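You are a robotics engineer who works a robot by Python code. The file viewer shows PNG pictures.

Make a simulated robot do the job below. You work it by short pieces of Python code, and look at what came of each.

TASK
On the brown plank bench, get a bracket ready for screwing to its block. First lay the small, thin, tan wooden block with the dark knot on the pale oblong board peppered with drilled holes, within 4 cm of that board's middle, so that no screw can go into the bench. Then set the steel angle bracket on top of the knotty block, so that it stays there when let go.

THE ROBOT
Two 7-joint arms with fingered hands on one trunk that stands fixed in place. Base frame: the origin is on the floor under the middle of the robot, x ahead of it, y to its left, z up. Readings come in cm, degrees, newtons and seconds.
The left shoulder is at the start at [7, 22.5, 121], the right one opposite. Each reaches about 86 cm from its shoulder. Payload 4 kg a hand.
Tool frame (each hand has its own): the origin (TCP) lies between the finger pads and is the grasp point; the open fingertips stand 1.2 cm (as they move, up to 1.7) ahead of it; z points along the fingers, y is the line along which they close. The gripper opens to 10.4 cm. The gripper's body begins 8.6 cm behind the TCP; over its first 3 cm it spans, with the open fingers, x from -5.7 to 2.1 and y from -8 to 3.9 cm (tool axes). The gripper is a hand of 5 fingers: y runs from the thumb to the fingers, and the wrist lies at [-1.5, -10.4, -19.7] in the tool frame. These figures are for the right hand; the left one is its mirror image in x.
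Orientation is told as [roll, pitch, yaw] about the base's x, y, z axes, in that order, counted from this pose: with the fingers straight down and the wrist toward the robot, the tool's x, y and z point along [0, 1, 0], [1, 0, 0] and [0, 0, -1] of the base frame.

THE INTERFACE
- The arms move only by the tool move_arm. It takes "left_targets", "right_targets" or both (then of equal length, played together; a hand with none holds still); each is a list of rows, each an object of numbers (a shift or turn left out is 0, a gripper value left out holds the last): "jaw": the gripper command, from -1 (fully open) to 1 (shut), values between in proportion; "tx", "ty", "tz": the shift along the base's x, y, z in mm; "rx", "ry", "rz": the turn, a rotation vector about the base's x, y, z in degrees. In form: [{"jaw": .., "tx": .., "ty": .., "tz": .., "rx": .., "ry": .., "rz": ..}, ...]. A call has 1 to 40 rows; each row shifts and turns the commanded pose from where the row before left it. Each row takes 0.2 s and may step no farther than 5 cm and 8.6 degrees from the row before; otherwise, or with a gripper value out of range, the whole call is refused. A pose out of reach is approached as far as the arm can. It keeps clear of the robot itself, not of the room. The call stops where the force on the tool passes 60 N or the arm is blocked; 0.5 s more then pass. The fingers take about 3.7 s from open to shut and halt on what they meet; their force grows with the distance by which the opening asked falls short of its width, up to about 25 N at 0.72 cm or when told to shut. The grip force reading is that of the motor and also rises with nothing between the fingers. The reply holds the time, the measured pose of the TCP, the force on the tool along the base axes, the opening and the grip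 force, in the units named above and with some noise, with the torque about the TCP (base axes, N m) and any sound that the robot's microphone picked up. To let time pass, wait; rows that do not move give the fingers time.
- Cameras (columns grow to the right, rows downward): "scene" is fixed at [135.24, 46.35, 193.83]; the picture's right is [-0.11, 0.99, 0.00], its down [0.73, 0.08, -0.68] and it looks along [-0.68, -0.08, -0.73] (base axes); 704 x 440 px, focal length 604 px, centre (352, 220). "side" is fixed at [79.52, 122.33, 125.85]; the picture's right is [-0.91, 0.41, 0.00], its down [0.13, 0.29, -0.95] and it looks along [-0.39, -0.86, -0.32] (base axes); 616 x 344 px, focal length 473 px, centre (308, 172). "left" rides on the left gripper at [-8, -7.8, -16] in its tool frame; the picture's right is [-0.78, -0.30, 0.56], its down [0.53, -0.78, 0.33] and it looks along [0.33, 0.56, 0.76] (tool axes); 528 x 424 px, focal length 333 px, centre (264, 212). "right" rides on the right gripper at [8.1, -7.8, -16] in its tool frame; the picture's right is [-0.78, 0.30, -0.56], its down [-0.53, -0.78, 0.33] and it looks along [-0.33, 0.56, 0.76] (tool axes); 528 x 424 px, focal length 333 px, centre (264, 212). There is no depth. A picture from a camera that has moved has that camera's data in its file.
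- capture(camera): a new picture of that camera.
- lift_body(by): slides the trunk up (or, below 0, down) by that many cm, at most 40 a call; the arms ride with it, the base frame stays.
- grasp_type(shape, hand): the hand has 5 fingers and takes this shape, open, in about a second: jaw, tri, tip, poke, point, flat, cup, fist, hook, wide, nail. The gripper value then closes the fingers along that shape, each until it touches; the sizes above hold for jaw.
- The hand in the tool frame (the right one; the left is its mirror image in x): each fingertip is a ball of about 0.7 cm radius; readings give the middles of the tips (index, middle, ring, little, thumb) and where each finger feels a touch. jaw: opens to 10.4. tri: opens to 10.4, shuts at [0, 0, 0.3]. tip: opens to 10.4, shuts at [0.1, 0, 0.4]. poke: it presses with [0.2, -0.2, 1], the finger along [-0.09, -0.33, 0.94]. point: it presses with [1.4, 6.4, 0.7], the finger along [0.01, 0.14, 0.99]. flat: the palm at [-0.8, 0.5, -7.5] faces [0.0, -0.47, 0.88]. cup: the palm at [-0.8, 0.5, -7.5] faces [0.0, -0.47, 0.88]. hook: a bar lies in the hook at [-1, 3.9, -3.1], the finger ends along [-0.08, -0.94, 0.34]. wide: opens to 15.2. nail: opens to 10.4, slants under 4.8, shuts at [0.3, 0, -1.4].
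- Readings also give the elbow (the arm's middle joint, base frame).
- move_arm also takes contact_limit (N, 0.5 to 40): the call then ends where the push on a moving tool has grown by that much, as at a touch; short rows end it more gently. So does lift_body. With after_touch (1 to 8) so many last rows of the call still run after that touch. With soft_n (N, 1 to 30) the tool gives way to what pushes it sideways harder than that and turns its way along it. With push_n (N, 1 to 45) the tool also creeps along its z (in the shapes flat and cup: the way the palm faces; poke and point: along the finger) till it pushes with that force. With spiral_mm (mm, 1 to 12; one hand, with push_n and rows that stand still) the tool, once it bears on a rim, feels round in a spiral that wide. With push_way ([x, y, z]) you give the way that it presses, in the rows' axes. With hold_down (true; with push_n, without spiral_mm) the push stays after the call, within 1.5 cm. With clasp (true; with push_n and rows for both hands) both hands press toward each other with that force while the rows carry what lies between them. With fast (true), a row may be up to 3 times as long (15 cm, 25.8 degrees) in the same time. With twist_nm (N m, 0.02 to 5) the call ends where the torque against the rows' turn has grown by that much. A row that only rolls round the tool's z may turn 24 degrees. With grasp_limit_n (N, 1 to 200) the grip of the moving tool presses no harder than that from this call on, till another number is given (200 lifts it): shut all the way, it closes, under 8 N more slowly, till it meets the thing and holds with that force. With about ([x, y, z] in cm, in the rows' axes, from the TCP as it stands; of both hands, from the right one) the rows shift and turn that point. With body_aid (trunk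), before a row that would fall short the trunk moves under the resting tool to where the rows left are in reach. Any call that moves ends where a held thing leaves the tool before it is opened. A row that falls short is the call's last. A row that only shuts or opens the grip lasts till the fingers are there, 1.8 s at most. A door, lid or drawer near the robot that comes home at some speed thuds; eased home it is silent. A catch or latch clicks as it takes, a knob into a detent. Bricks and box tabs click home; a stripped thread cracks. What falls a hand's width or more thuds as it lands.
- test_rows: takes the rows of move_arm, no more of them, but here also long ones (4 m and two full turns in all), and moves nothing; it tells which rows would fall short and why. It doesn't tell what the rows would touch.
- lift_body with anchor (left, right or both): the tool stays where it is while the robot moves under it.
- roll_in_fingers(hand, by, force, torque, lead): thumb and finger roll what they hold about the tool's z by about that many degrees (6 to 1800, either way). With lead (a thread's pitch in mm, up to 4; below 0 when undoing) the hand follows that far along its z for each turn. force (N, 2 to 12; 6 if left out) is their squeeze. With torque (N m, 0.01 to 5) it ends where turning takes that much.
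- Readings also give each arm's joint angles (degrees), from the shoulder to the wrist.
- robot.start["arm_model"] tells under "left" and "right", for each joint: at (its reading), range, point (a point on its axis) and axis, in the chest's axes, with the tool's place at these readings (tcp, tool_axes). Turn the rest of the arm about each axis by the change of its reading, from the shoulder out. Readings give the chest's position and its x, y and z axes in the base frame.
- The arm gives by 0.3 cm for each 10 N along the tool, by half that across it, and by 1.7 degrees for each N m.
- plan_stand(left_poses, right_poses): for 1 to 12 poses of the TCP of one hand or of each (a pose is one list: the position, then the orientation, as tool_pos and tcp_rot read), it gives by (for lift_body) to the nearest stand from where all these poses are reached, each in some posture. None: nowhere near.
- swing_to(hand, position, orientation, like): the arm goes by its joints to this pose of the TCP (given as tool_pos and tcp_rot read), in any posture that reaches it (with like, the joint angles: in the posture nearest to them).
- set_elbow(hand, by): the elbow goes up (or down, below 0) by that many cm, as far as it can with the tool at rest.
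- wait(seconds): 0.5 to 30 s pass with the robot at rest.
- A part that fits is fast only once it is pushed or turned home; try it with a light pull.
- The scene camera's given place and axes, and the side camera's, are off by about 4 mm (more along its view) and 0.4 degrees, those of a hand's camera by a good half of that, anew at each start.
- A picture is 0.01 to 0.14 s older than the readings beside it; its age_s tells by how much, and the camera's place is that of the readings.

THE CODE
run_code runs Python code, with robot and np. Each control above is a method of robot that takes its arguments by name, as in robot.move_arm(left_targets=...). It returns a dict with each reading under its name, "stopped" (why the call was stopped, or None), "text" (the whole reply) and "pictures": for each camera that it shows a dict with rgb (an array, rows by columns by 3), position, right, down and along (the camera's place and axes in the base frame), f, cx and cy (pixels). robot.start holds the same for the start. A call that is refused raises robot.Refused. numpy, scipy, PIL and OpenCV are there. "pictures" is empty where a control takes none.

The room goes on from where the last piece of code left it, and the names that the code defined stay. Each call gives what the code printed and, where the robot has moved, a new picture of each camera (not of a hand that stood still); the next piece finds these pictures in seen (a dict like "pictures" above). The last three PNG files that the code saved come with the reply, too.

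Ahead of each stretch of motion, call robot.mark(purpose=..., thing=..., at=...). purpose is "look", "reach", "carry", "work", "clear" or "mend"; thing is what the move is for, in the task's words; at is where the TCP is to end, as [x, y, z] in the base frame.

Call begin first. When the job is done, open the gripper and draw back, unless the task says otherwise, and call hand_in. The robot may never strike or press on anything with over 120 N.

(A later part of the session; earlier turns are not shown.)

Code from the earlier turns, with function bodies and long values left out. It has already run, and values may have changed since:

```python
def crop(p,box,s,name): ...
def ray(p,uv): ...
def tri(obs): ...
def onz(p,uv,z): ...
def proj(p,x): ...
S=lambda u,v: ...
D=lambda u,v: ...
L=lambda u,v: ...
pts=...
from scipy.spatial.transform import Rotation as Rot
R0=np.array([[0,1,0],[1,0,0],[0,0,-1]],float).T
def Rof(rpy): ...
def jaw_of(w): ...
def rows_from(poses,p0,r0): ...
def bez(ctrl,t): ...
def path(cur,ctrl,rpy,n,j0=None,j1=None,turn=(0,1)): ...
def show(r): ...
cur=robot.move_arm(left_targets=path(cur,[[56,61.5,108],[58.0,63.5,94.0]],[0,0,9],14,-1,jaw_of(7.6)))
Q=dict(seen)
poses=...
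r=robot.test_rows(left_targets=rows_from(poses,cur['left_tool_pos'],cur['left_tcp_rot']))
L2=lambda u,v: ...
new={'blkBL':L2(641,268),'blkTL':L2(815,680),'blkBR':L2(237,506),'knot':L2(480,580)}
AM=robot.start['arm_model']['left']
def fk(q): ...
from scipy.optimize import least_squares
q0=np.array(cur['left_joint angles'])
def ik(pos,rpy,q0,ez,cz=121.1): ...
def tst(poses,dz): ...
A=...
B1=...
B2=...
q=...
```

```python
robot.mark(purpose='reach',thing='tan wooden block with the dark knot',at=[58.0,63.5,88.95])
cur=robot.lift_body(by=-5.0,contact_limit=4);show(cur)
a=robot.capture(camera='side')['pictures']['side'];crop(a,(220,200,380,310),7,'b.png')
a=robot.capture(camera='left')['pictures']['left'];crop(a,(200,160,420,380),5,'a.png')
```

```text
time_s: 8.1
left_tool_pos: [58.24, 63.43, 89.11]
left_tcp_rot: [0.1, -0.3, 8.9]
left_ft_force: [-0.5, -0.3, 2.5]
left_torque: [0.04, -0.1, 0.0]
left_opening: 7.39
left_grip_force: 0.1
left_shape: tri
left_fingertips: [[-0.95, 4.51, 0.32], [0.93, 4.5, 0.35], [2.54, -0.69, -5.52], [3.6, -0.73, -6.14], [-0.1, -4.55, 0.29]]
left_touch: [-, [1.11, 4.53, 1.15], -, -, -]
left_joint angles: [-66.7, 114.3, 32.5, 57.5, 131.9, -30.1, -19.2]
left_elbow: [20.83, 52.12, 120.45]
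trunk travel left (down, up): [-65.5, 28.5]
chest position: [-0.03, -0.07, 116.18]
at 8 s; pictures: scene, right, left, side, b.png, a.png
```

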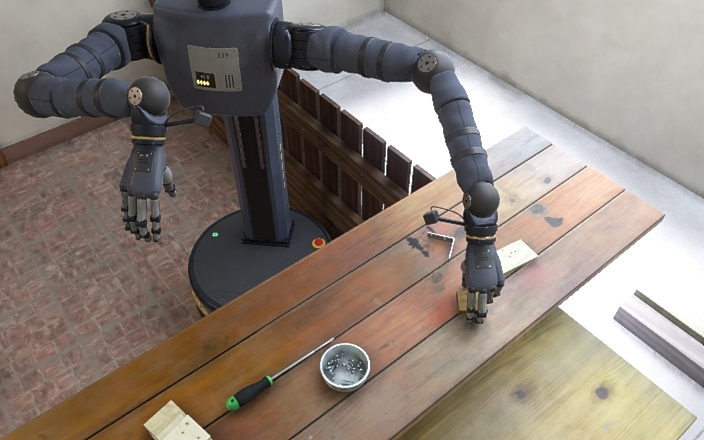

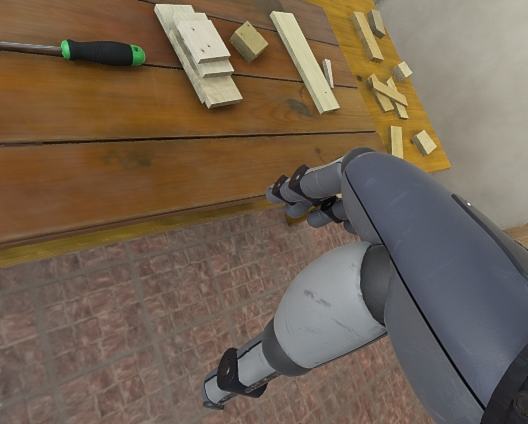

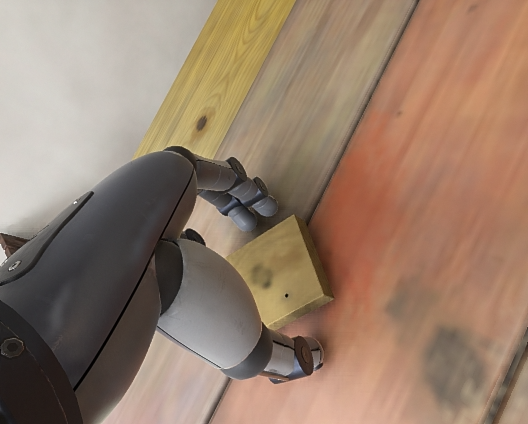

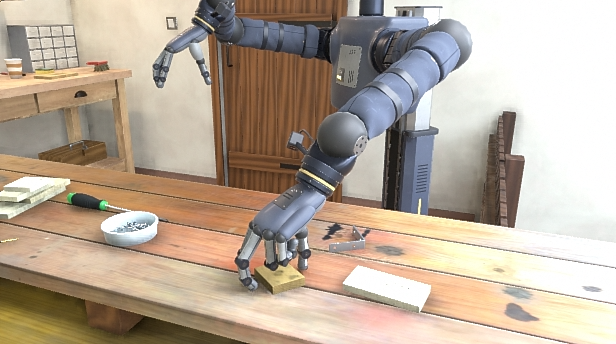

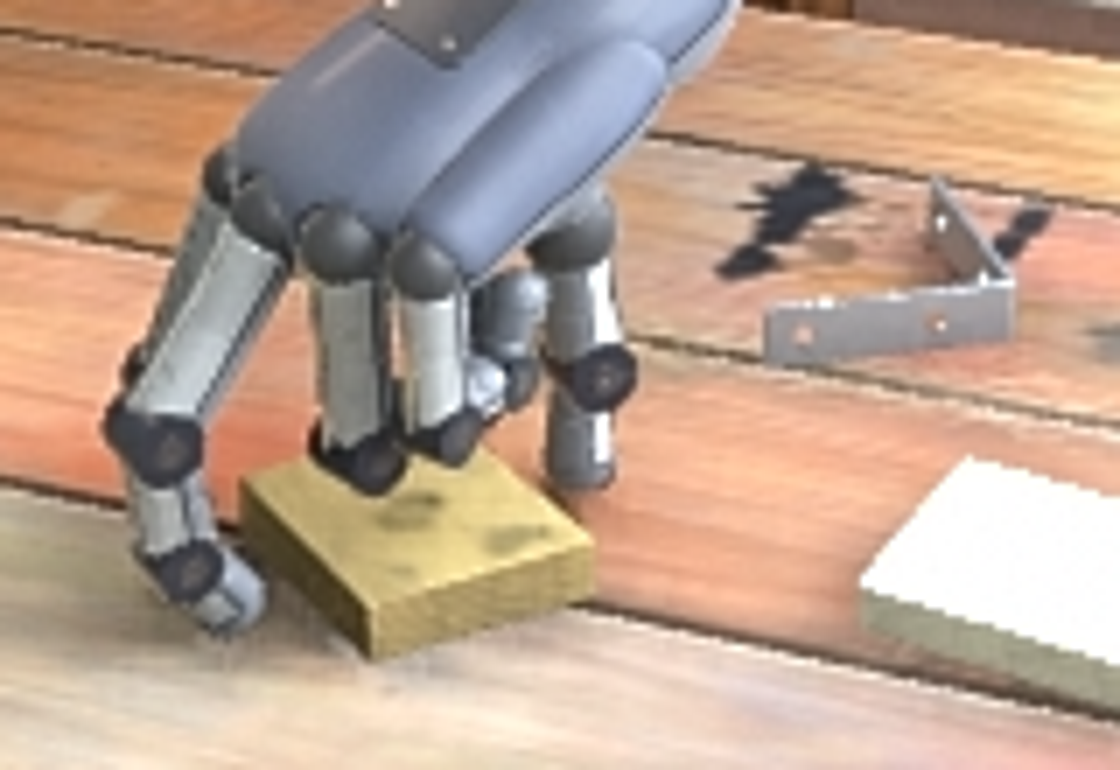

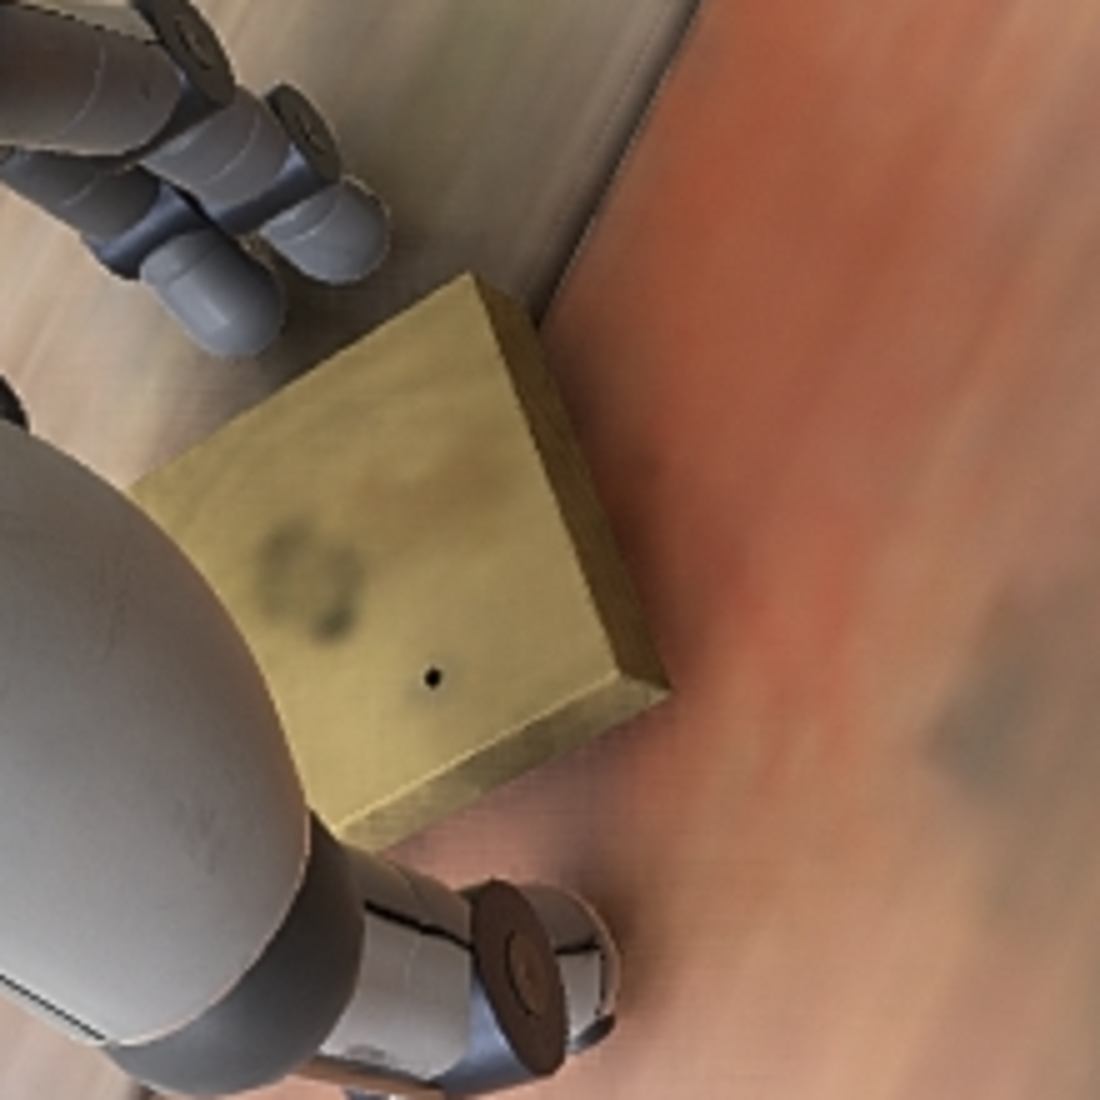

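```python
Q2=dict(seen)
cur=robot.move_arm(left_targets=[dict(tz=1.5,jaw=jaw_of(7.0)),dict(jaw=1)],grasp_limit_n=10);show(cur)
a=robot.capture(camera='side')['pictures']['side'];crop(a,(220,200,380,310),7,'b.png')
a=robot.capture(camera='left')['pictures']['left'];crop(a,(200,160,420,380),5,'a.png')
```

```text
time_s: 9.2
left_tool_pos: [58.27, 63.44, 89.11]
left_tcp_rot: [0.0, 0.1, 8.8]
left_ft_force: [-0.5, 0.1, -0.4]
left_torque: [0.01, 0.01, -0.01]
left_opening: 4.99
left_grip_force: 10.0
left_shape: tri
left_fingertips: [[-0.85, 3.26, 0.4], [0.94, 3.29, 0.28], [2.52, -0.71, -6.19], [3.59, -0.74, -6.73], [0.01, -2.89, 0.31]]
left_touch: [[-0.93, 2.86, 0.42], [0.93, 2.75, 0.22], -, -, [0.02, -2.28, 0.25]]
left_joint angles: [-66.7, 114.4, 32.6, 57.2, 132.1, -30.7, -19.4]
left_elbow: [20.9, 51.89, 120.39]
left joints allow a turn about the tool's z of: [0.0, -80.0]
trunk travel left (down, up): [-65.5, 28.5]
chest position: [0.07, 0.04, 116.18]
at 9 s; pictures: scene, left, side, b.png, a.png
```

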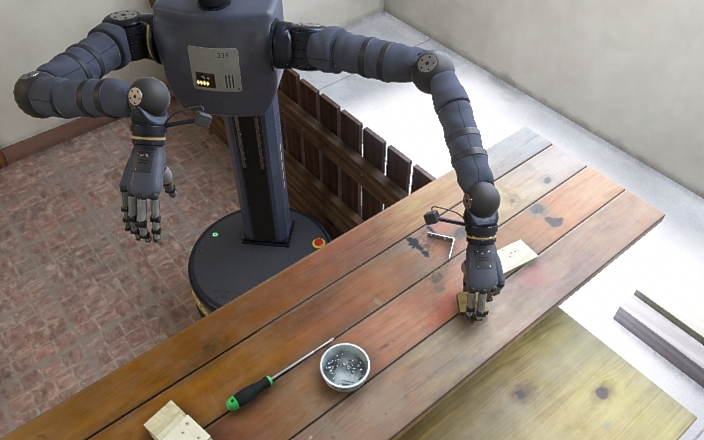

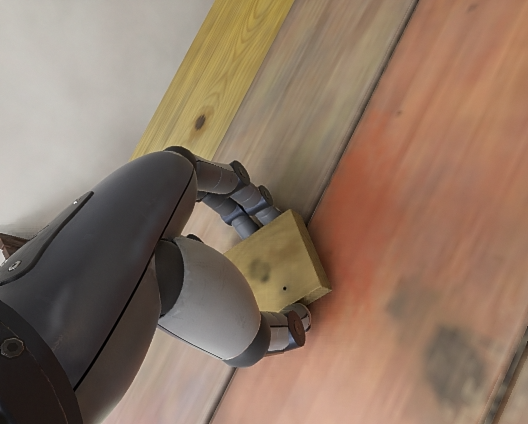

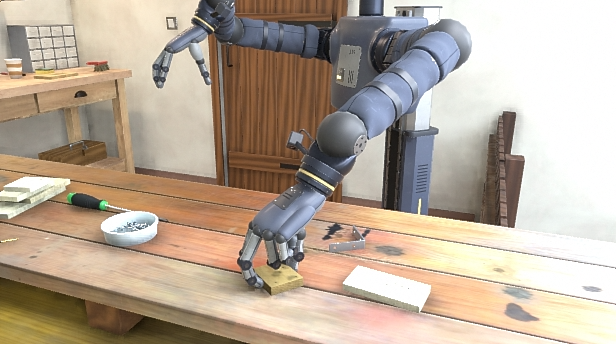

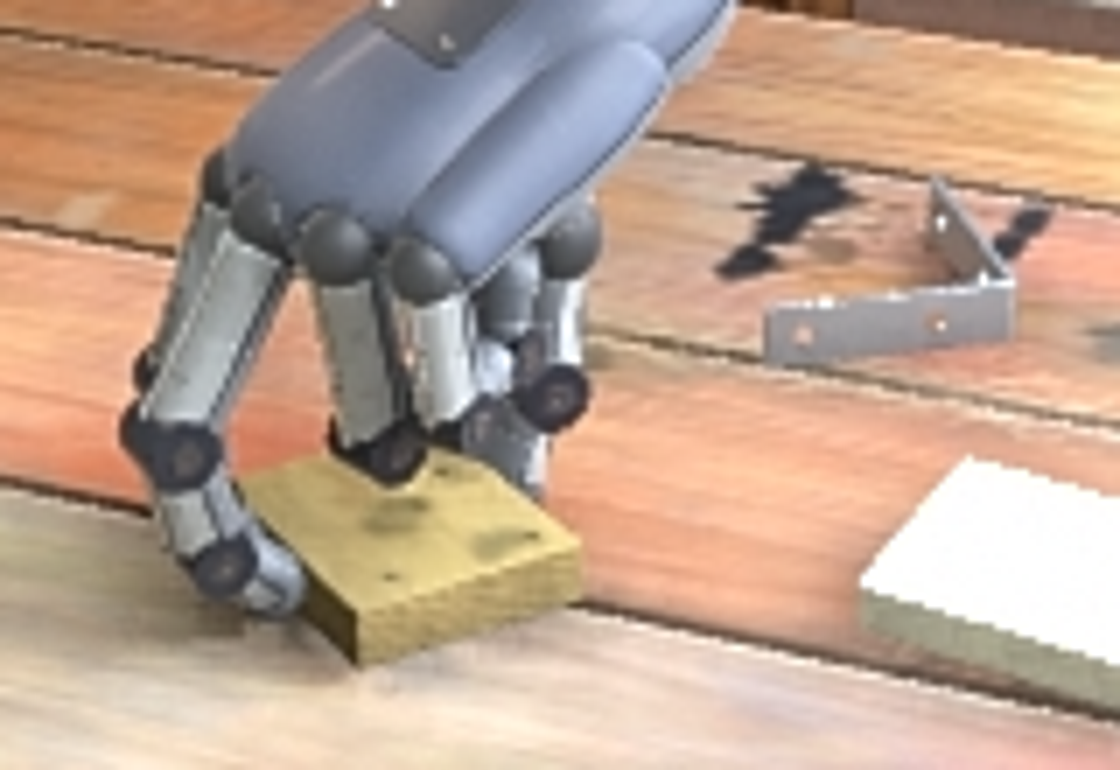

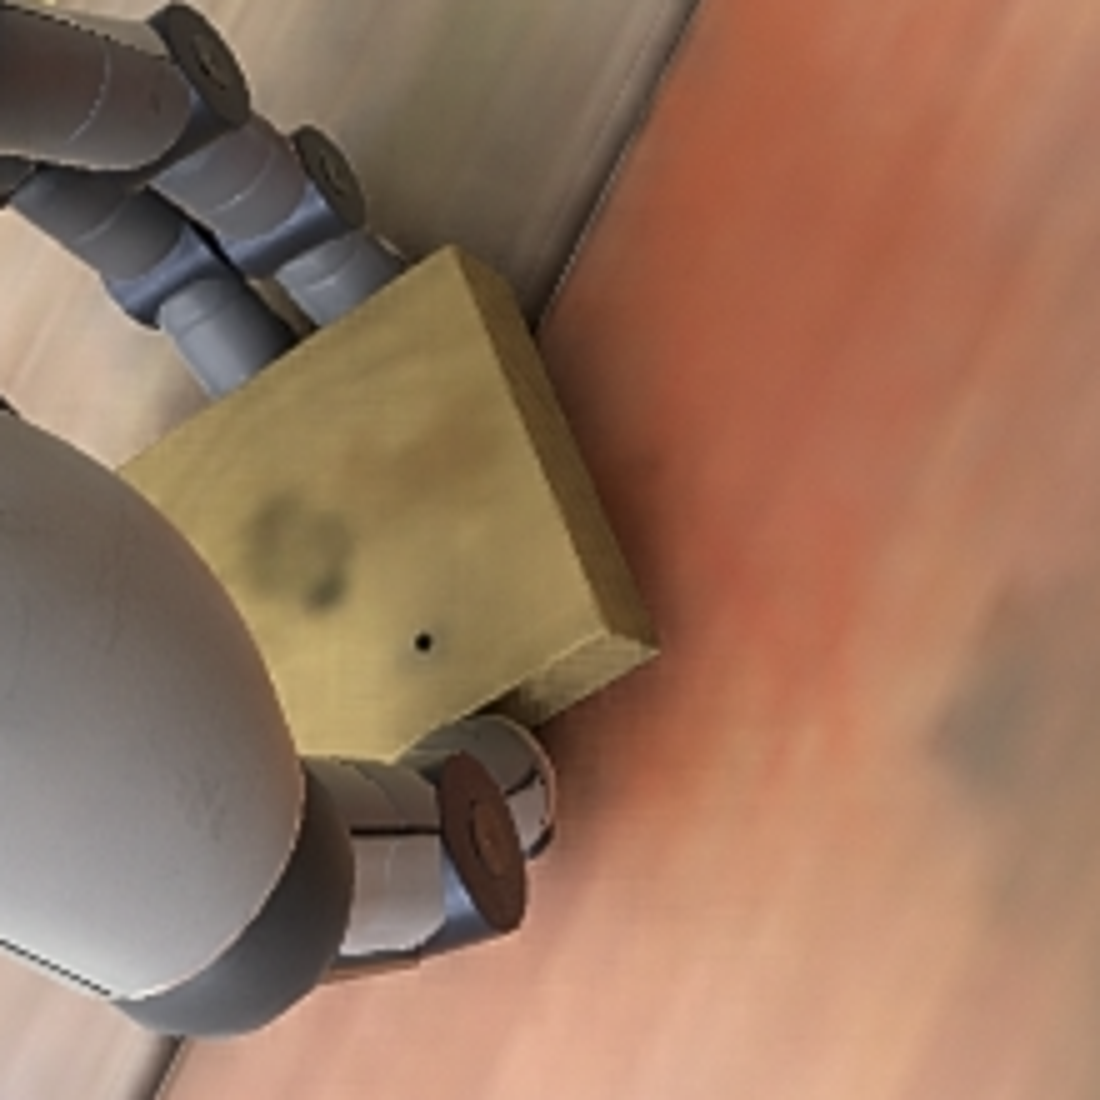

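```python
robot.mark(purpose='carry',thing='tan wooden block with the dark knot',at=[44.9,72.0,90.2])
rows=path(cur,[[58.0,63.6,96.5],[45.2,71.8,97.0],[44.9,72.0,91.4]],[0,0,36],14,turn=(0.12,0.88))
print(robot.test_rows(left_targets=rows)['text'].split('\n')[0])
cur=robot.move_arm(left_targets=rows);show(cur)
a=robot.capture(camera='side')['pictures']['side'];crop(a,(300,210,460,330),7,'b.png')
a=robot.capture(camera='left')['pictures']['left'];crop(a,(160,150,460,424),4,'a.png')
```

```text
every row is in reach
time_s: 12.5
left_tool_pos: [44.84, 71.99, 91.33]
left_tcp_rot: [0.1, -0.1, 36.0]
left_ft_force: [-0.6, -0.4, -0.1]
left_torque: [-0.04, 0.01, 0.01]
left_opening: 4.77
left_grip_force: 10.0
left_shape: tri
left_fingertips: [[-0.85, 3.26, 0.4], [0.88, 3.23, 0.36], [2.53, -0.34, -6.52], [3.81, -0.56, -7.1], [-0.24, -2.88, 0.29]]
left_touch: [[-0.9, 2.75, 0.42], [0.82, 2.75, 0.41], -, -, [-0.25, -2.41, 0.25]]
left_joint angles: [-7.0, 104.7, -23.7, 75.6, 96.7, -30.0, 26.2]
left_elbow: [9.94, 54.75, 123.15]
left joints allow a turn about the tool's z of: [60.0, -100.0]
trunk travel left (down, up): [-65.5, 28.5]
chest position: [-0.0, -0.01, 116.03]
at 12 s; pictures: scene, left, side, b.png, a.png
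```

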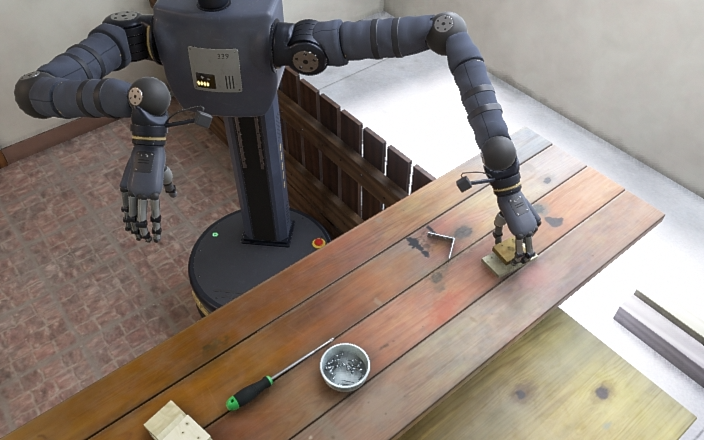

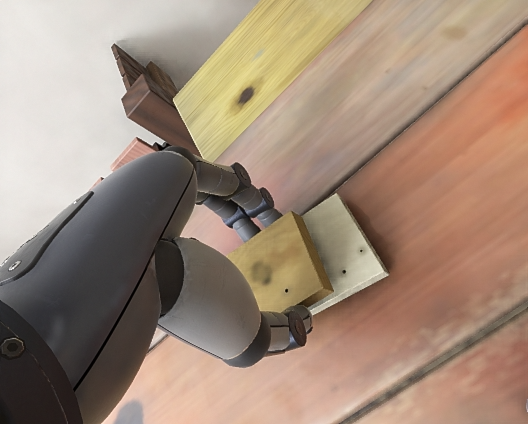

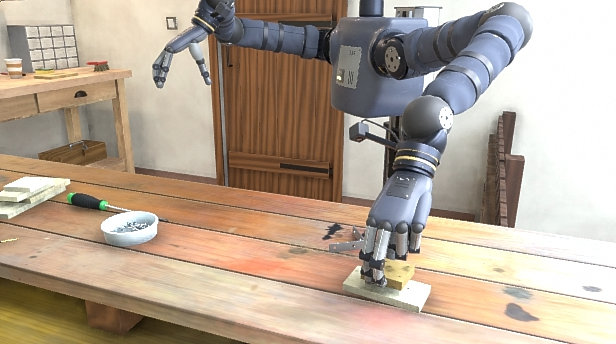

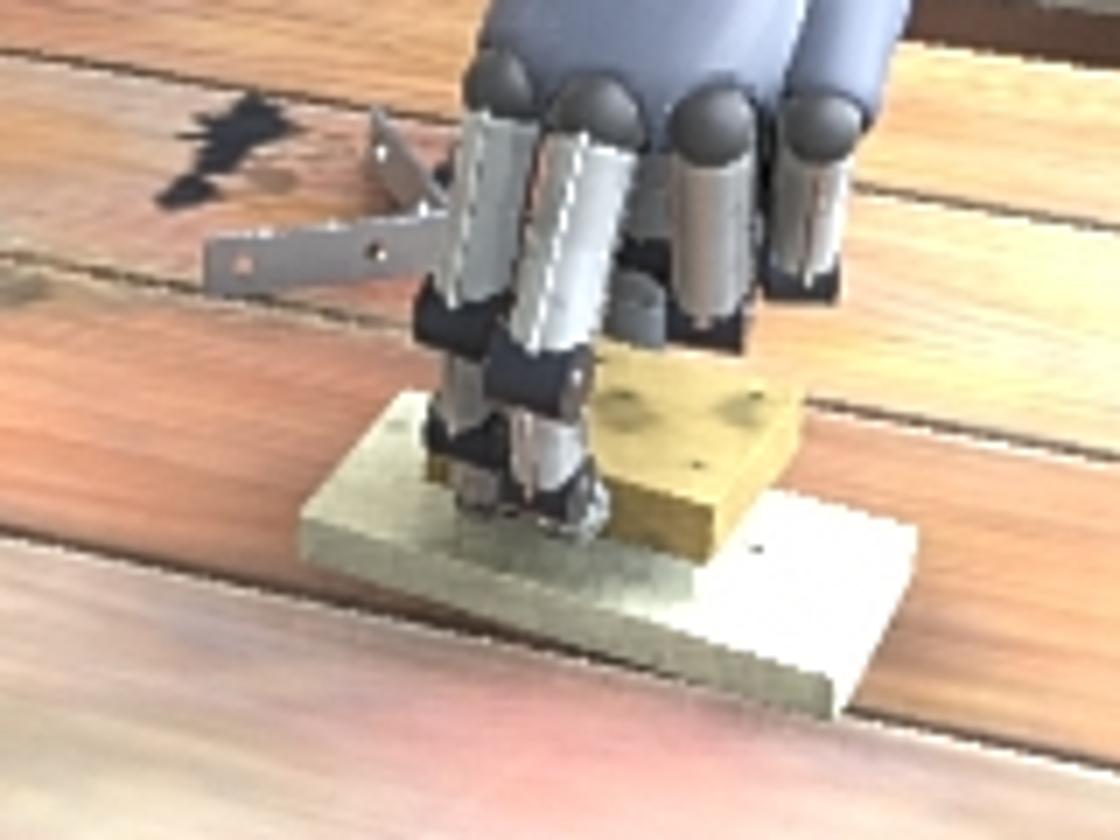

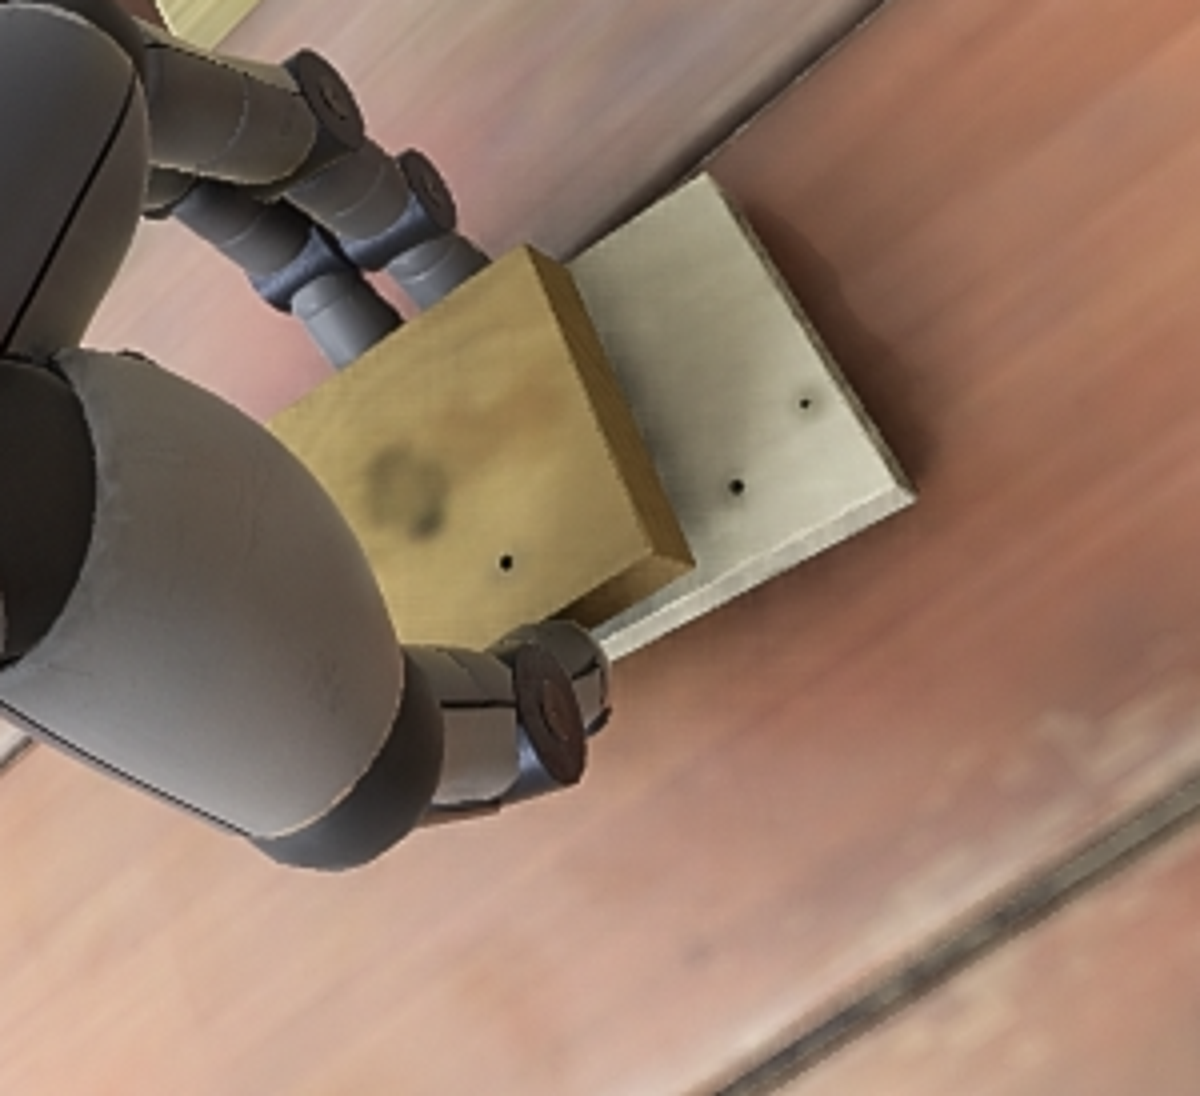

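```python
Q3=dict(seen)
L3=lambda u,v:(Q3['left'],(160+u/4,150+v/4))
zb=cur['left_tool_pos'][2]-1.16
for zt in (88.9,89.05):
    bB=onz(*L3(704,172),zt);bL=onz(*L3(896,484),zt);print('board',bB,bL,np.linalg.norm(bB-bL),(bB+bL)/2, 'bottom',onz(*L3(917,497),87.95))
for t in (1.2,1.4):
    k1=onz(*L3(526,244),zb+t);k2=onz(*L3(653,552),zb+t);print('blk',k1,k2,np.linalg.norm(k1-k2),(k1+k2)/2,'bottom',onz(*L3(696,566),zb))
ey=np.array([np.cos(np.radians(36)),np.sin(np.radians(36)),0]);ex=np.array([-ey[1],ey[0],0])
d=(k1+k2)/2-(bB+bL)/2;print(d@ex,d@ey)
```

```text
board [50.59 69.91 88.9 ] [46.05 66.36 88.9 ] 5.758575583949668 [48.32 68.14 88.9 ] bottom [46.06 66.34 87.95]
board [50.53 69.83 89.05] [46.03 66.32 89.05] 5.7109578145123745 [48.28 68.08 89.05] bottom [46.06 66.34 87.95]
blk [48.47 71.29 91.37] [44.41 68.48 91.37] 4.937079393761265 [46.44 69.89 91.37] bottom [44.43 68.41 90.17]
blk [48.4  71.16 91.57] [44.4  68.38 91.57] 4.874066255359719 [46.4  69.77 91.57] bottom [44.43 68.41 90.17]
2.4750035839649396 -0.5242890630176278
at 12 s; pictures: none, as the robot has not moved
```

```python
c=(0.42*ey+0.2*ex)*10
rows=[dict(tx=c[0]/2,ty=c[1]/2,tz=-3),dict(tx=c[0]/2,ty=c[1]/2,tz=-3),dict(tz=-2.5)]+[dict(tz=-1.3)]*7
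cur=robot.move_arm(left_targets=rows,contact_limit=2.5);show(cur);print(cur['stopped'])
a=robot.capture(camera='side')['pictures']['side'];crop(a,(300,210,460,330),7,'b.png')
a=robot.capture(camera='left')['pictures']['left'];crop(a,(160,150,460,424),4,'a.png')
```

```text
time_s: 14.7
left_tool_pos: [45.08, 72.42, 90.31]
left_tcp_rot: [0.1, -0.1, 36.0]
left_ft_force: [-0.3, -0.5, 0.2]
left_torque: [-0.03, 0.01, -0.01]
left_opening: 4.77
left_grip_force: 10.1
left_shape: tri
left_fingertips: [[-0.85, 3.26, 0.4], [0.9, 3.23, 0.31], [2.53, -0.34, -6.52], [3.81, -0.56, -7.1], [-0.08, -2.99, 0.33]]
left_touch: [[-0.86, 2.73, 0.41], [0.91, 2.74, 0.34], -, -, [-0.05, -2.37, 0.35]]
left_joint angles: [-9.1, 102.3, -20.5, 73.8, 95.0, -30.7, 25.4]
left_elbow: [9.89, 54.94, 122.14]
left joints allow a turn about the tool's z of: [60.0, -90.0]
trunk travel left (down, up): [-65.5, 28.5]
chest position: [-0.03, -0.05, 116.02]
stopped in row 8 (left hand): the force on the tool changed by as much as was asked; the commanded pose now lies on the row's line, as far along as the tool got
stopped in row 8 (left hand): the force on the tool changed by as much as was asked; the commanded pose now lies on the row's line, as far along as the tool got
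at 15 s; pictures: scene, left, side, b.png, a.png
```

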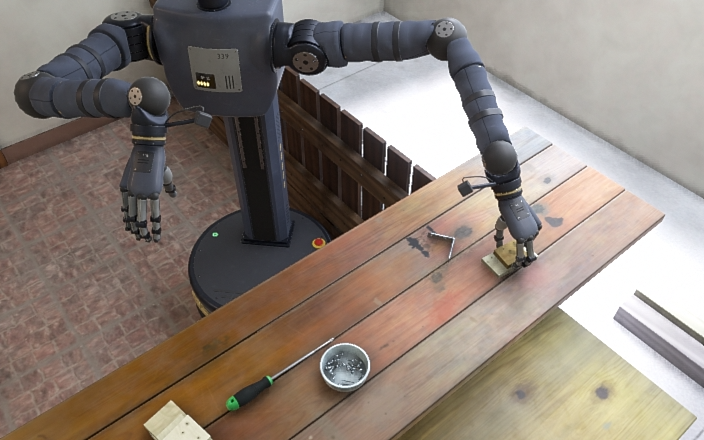

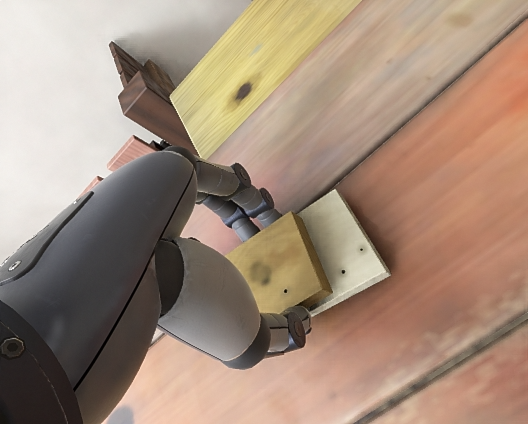

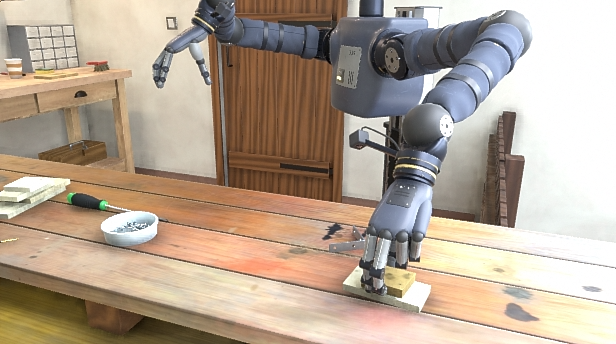

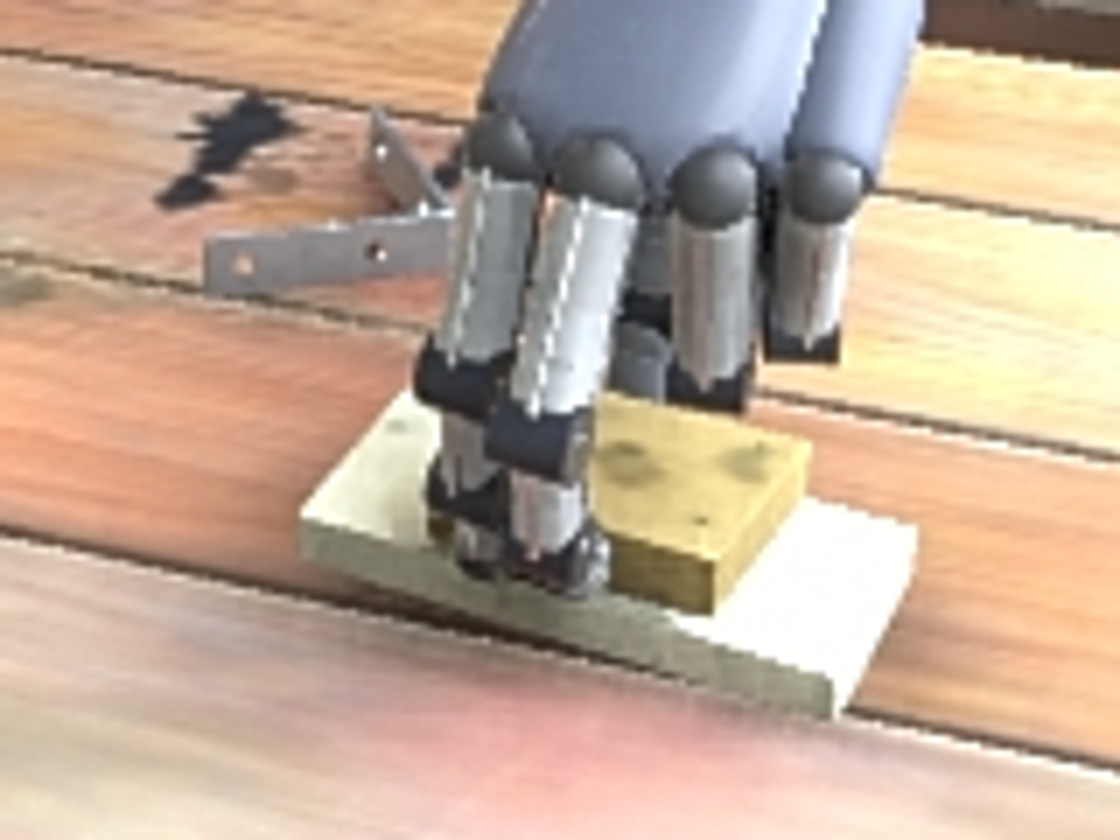

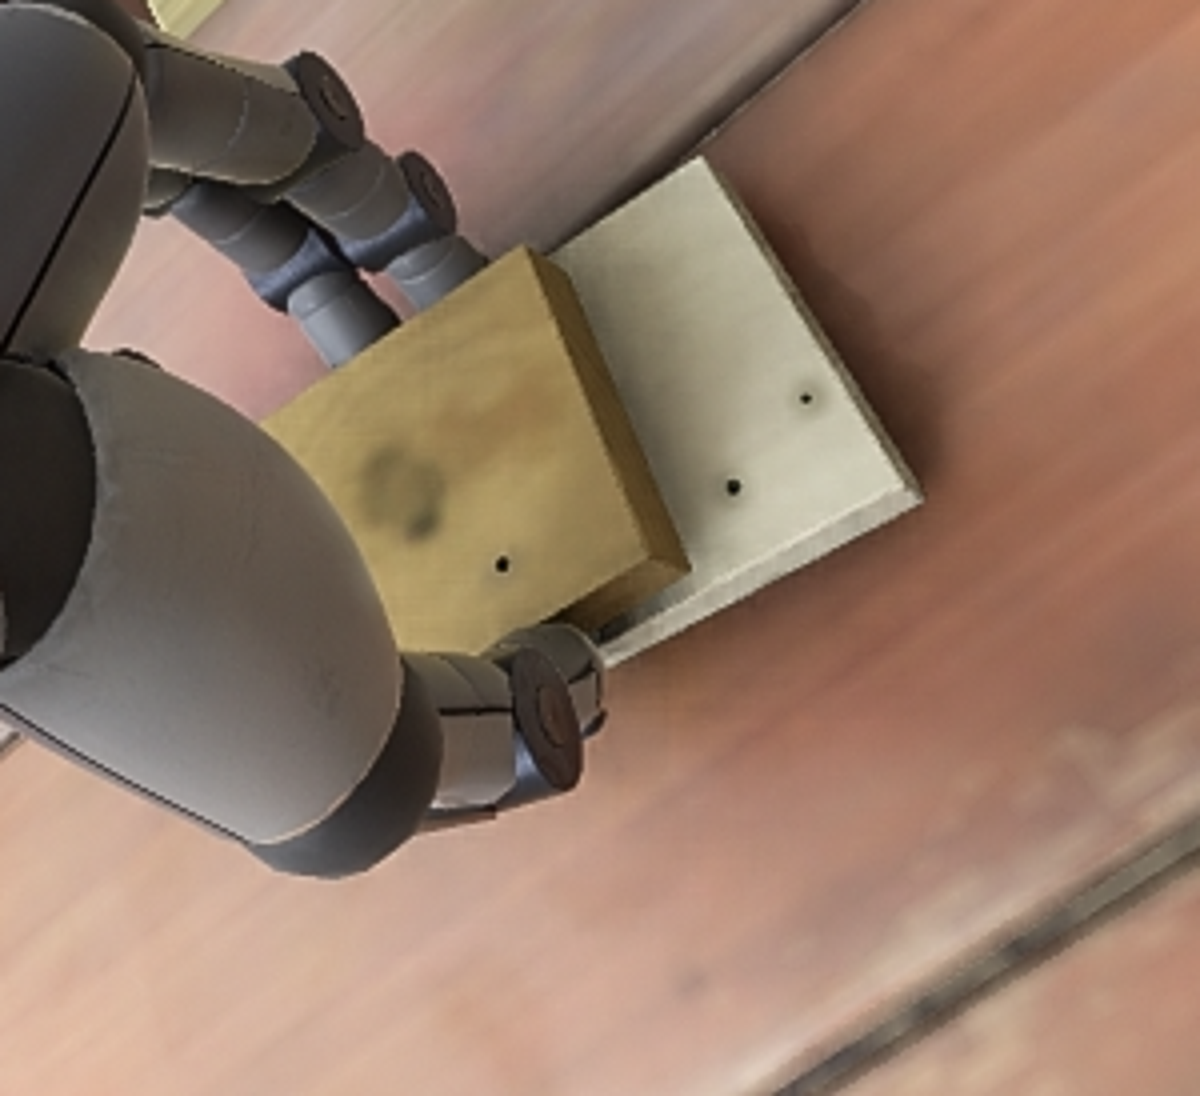

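```python
Q4=dict(seen)
robot.mark(purpose='clear',thing='tan wooden block with the dark knot',at=[45.1,72.4,90.3])
cur=robot.move_arm(left_targets=[dict(jaw=jaw_of(7.0))]);print(cur['left_opening'],cur.get('left_touch'))
robot.mark(purpose='reach',thing='steel angle bracket',at=[43.25,59.55,89.2])
rows=path(cur,[[45.1,72.4,97.5],[43.5,61.5,97.5],[43.25,59.55,92.6]],[0,0,80],14,turn=(0.15,0.97))
for i,r in enumerate(rows): r['jaw']=jaw_of(float(np.interp(i,[4,12],[7.0,3.0])))
print(max(abs(r['rz']) for r in rows))
t=robot.test_rows(left_targets=rows)['text'].split('\n')[0];print(t)
if t.startswith('every') and cur['left_opening']>6.2:
    cur=robot.move_arm(left_targets=rows);show(cur)
a=robot.capture(camera='side')['pictures']['side'];crop(a,(300,200,460,320),7,'b.png')
a=robot.capture(camera='left')['pictures']['left'];crop(a,(160,150,460,424),4,'a.png')
a=robot.capture(camera='scene')['pictures']['scene'];crop(a,(400,190,560,310),7,'c.png')
```

```text
6.94 None
5.1468263501232165
every row is in reach
time_s: 19.4
left_tool_pos: [43.32, 59.61, 92.48]
left_tcp_rot: [-0.1, 0.1, 80.0]
left_ft_force: [1.1, 0.0, 0.8]
left_torque: [0.0, 0.03, 0.01]
left_opening: 3.08
left_grip_force: 0.1
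left_shape: tri
left_fingertips: [[-0.9, 2.04, 0.34], [0.93, 2.01, 0.31], [2.53, -0.68, -5.51], [3.66, -0.77, -6.3], [0.02, -2.0, 0.2]]
left_joint angles: [-25.1, 128.4, -15.3, 103.2, 75.9, -50.9, 116.2]
left_elbow: [17.4, 48.86, 133.28]
left joints allow a turn about the tool's z of: [180.0, -110.0]
trunk travel left (down, up): [-65.5, 28.5]
chest position: [-0.03, -0.0, 116.03]
at 19 s; pictures: scene, left, side, b.png, a.png, c.png
```

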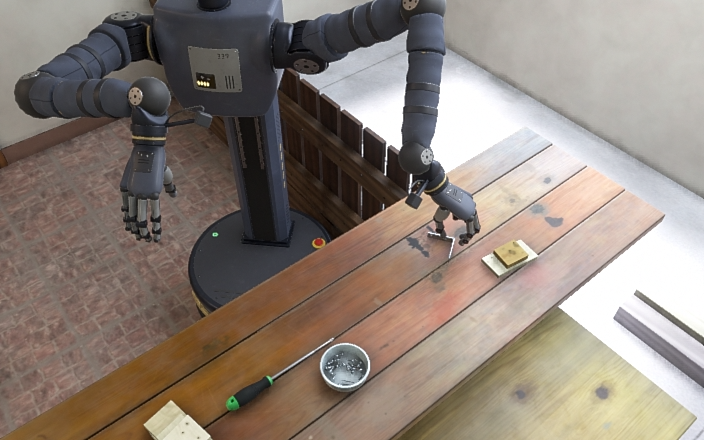

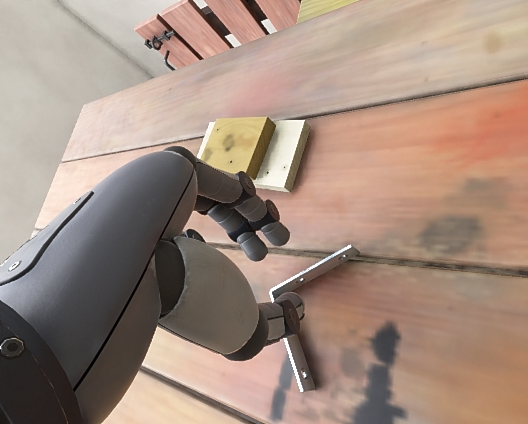

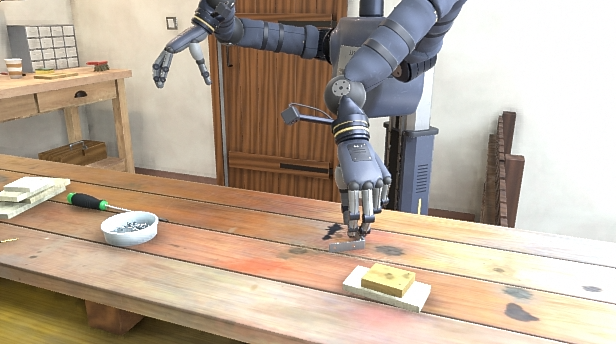

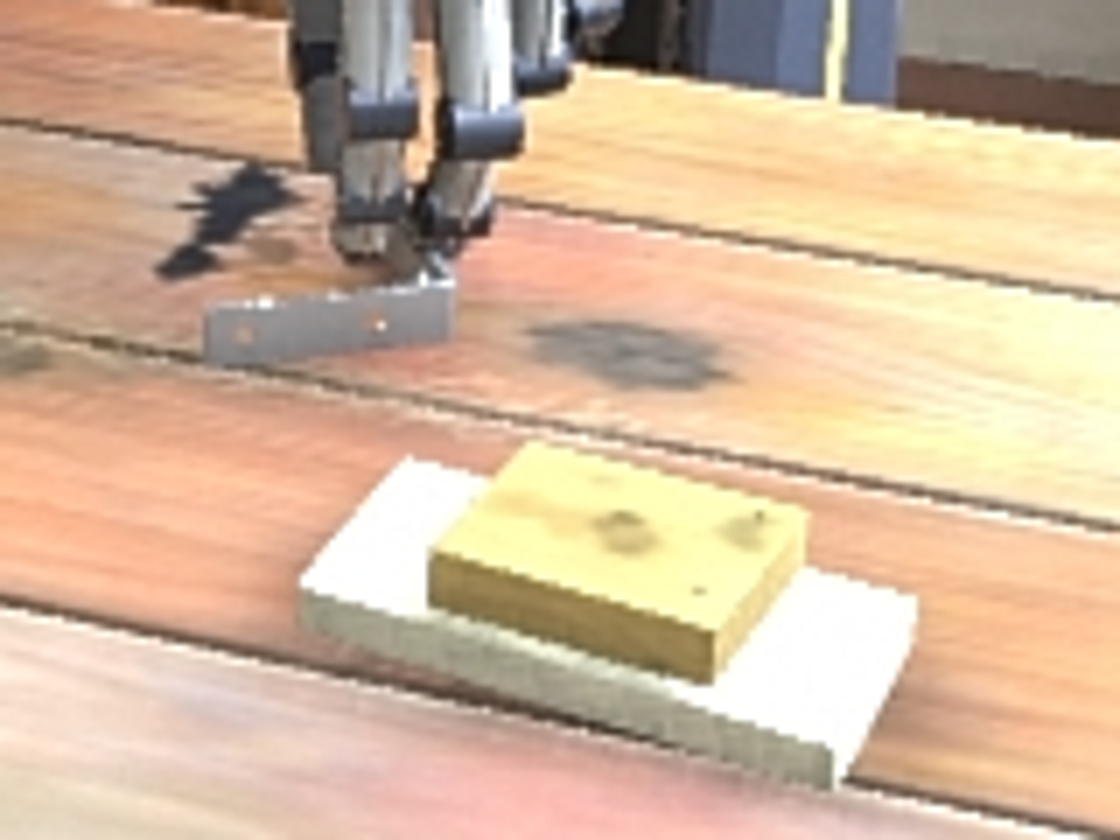

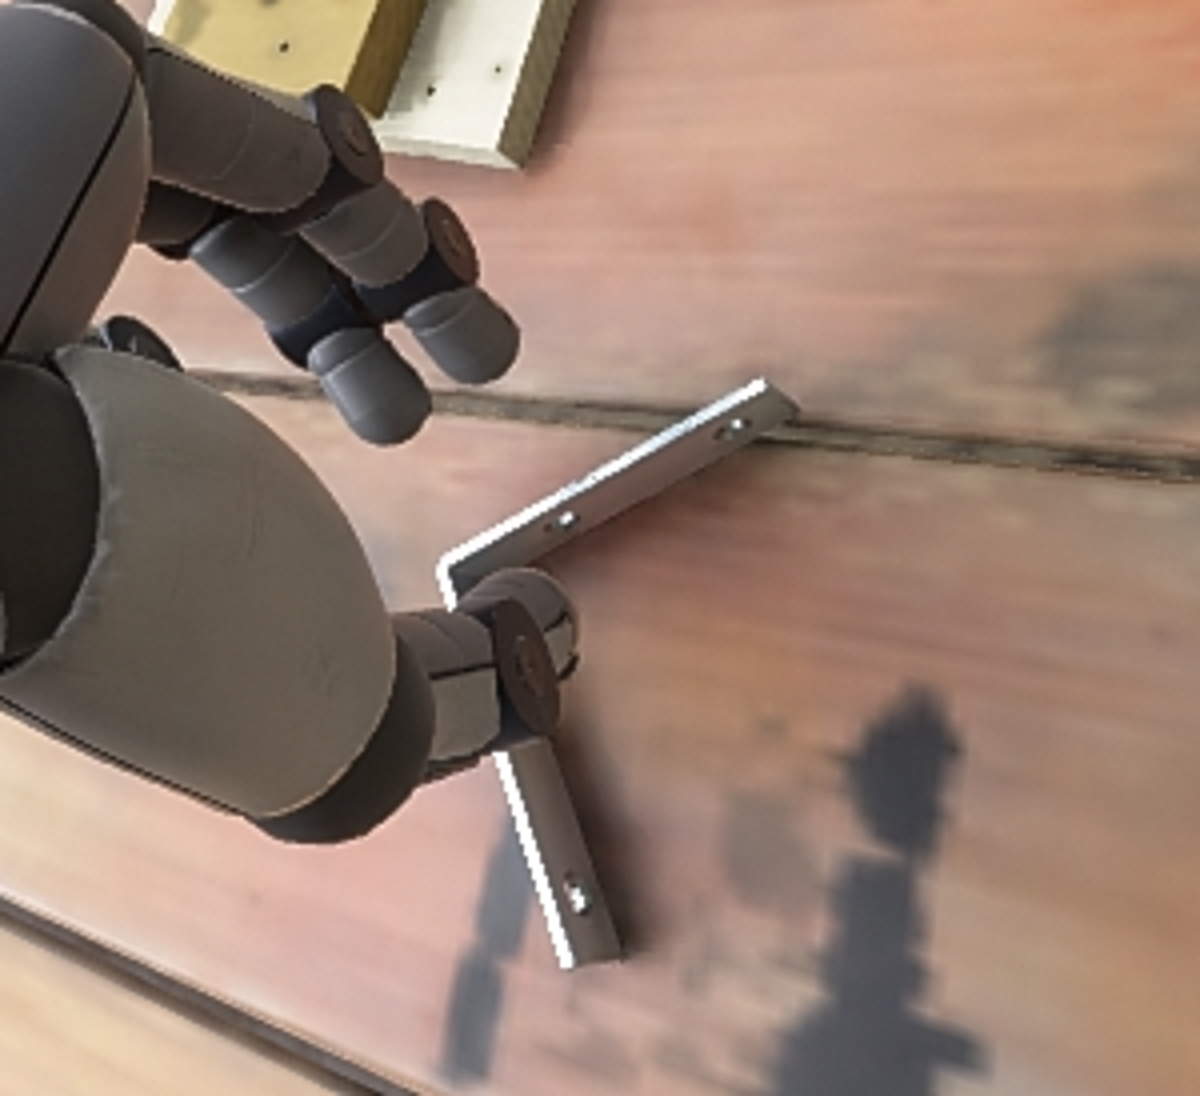

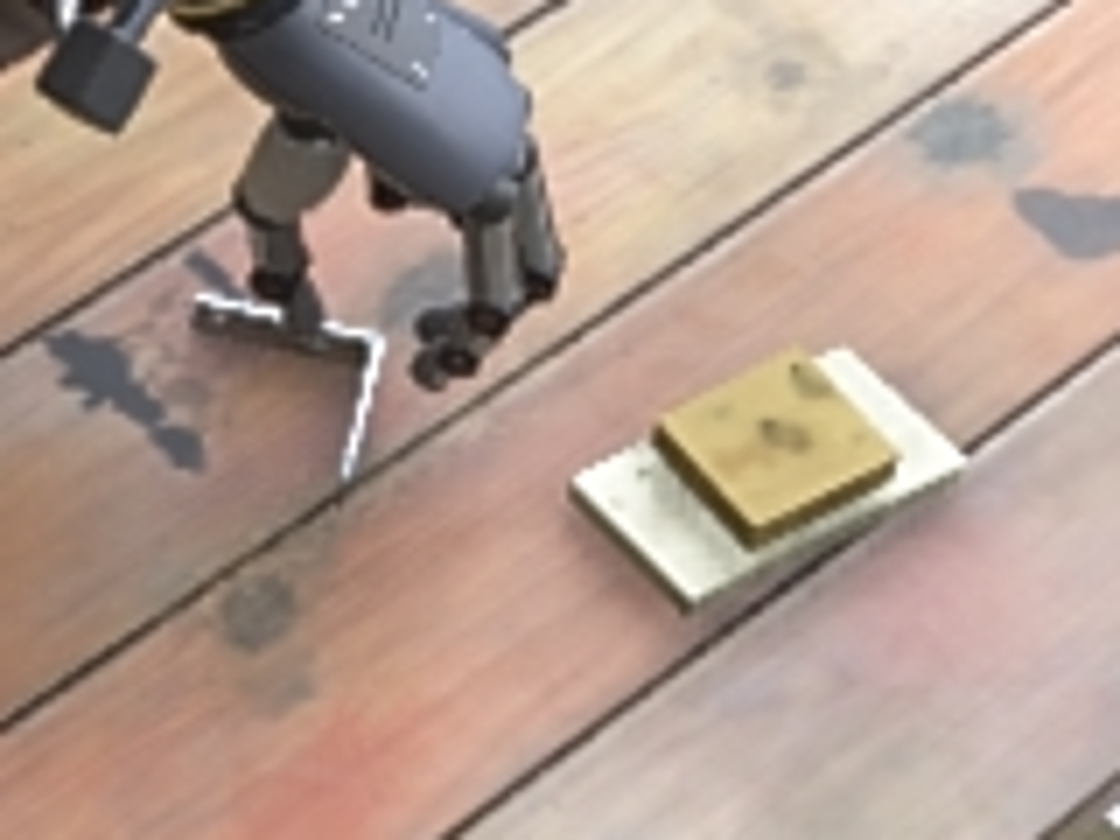

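```python
Q5=dict(seen)
L5=lambda u,v:(Q5['left'],(160+u/4,150+v/4))
for z in (89.2,89.4):
    A_=onz(*L5(567,967),z);C_=onz(*L5(441,566),z);B_=onz(*L5(763,382),z)
    print(z,A_,C_,B_,np.linalg.norm(A_-C_),np.linalg.norm(B_-C_),np.degrees(np.arctan2(*(B_-C_)[1::-1])),np.degrees(np.arctan2(*(C_-A_)[1::-1])))
print('bottoms',onz(*L5(624,960),87.95),onz(*L5(802,410),87.95))
print(tri([L5(567,967),L(810,610)]),tri([L5(763,382),L(560,428)]))
crop(Q5['left'],(180,100,330,210),8,'a.png')
```

```text
89.2 [40.05 54.35 89.2 ] [41.29 60.5  89.2 ] [47.49 59.37 89.2 ] 6.272589180728764 6.303154259182528 -10.303401431634088 78.6699656269621
89.4 [40.15 54.31 89.4 ] [41.37 60.4  89.4 ] [47.51 59.28 89.4 ] 6.207554559881395 6.237802737573584 -10.303401431634127 78.66996562696204
bottoms [40.33 54.21 87.95] [47.55 59.14 87.95]
(array([39.98, 54.25, 88.92]), [0.16, 0.16]) (array([47.44, 59.45, 88.56]), [0.19, 0.19])
at 19 s; pictures: a.png
```

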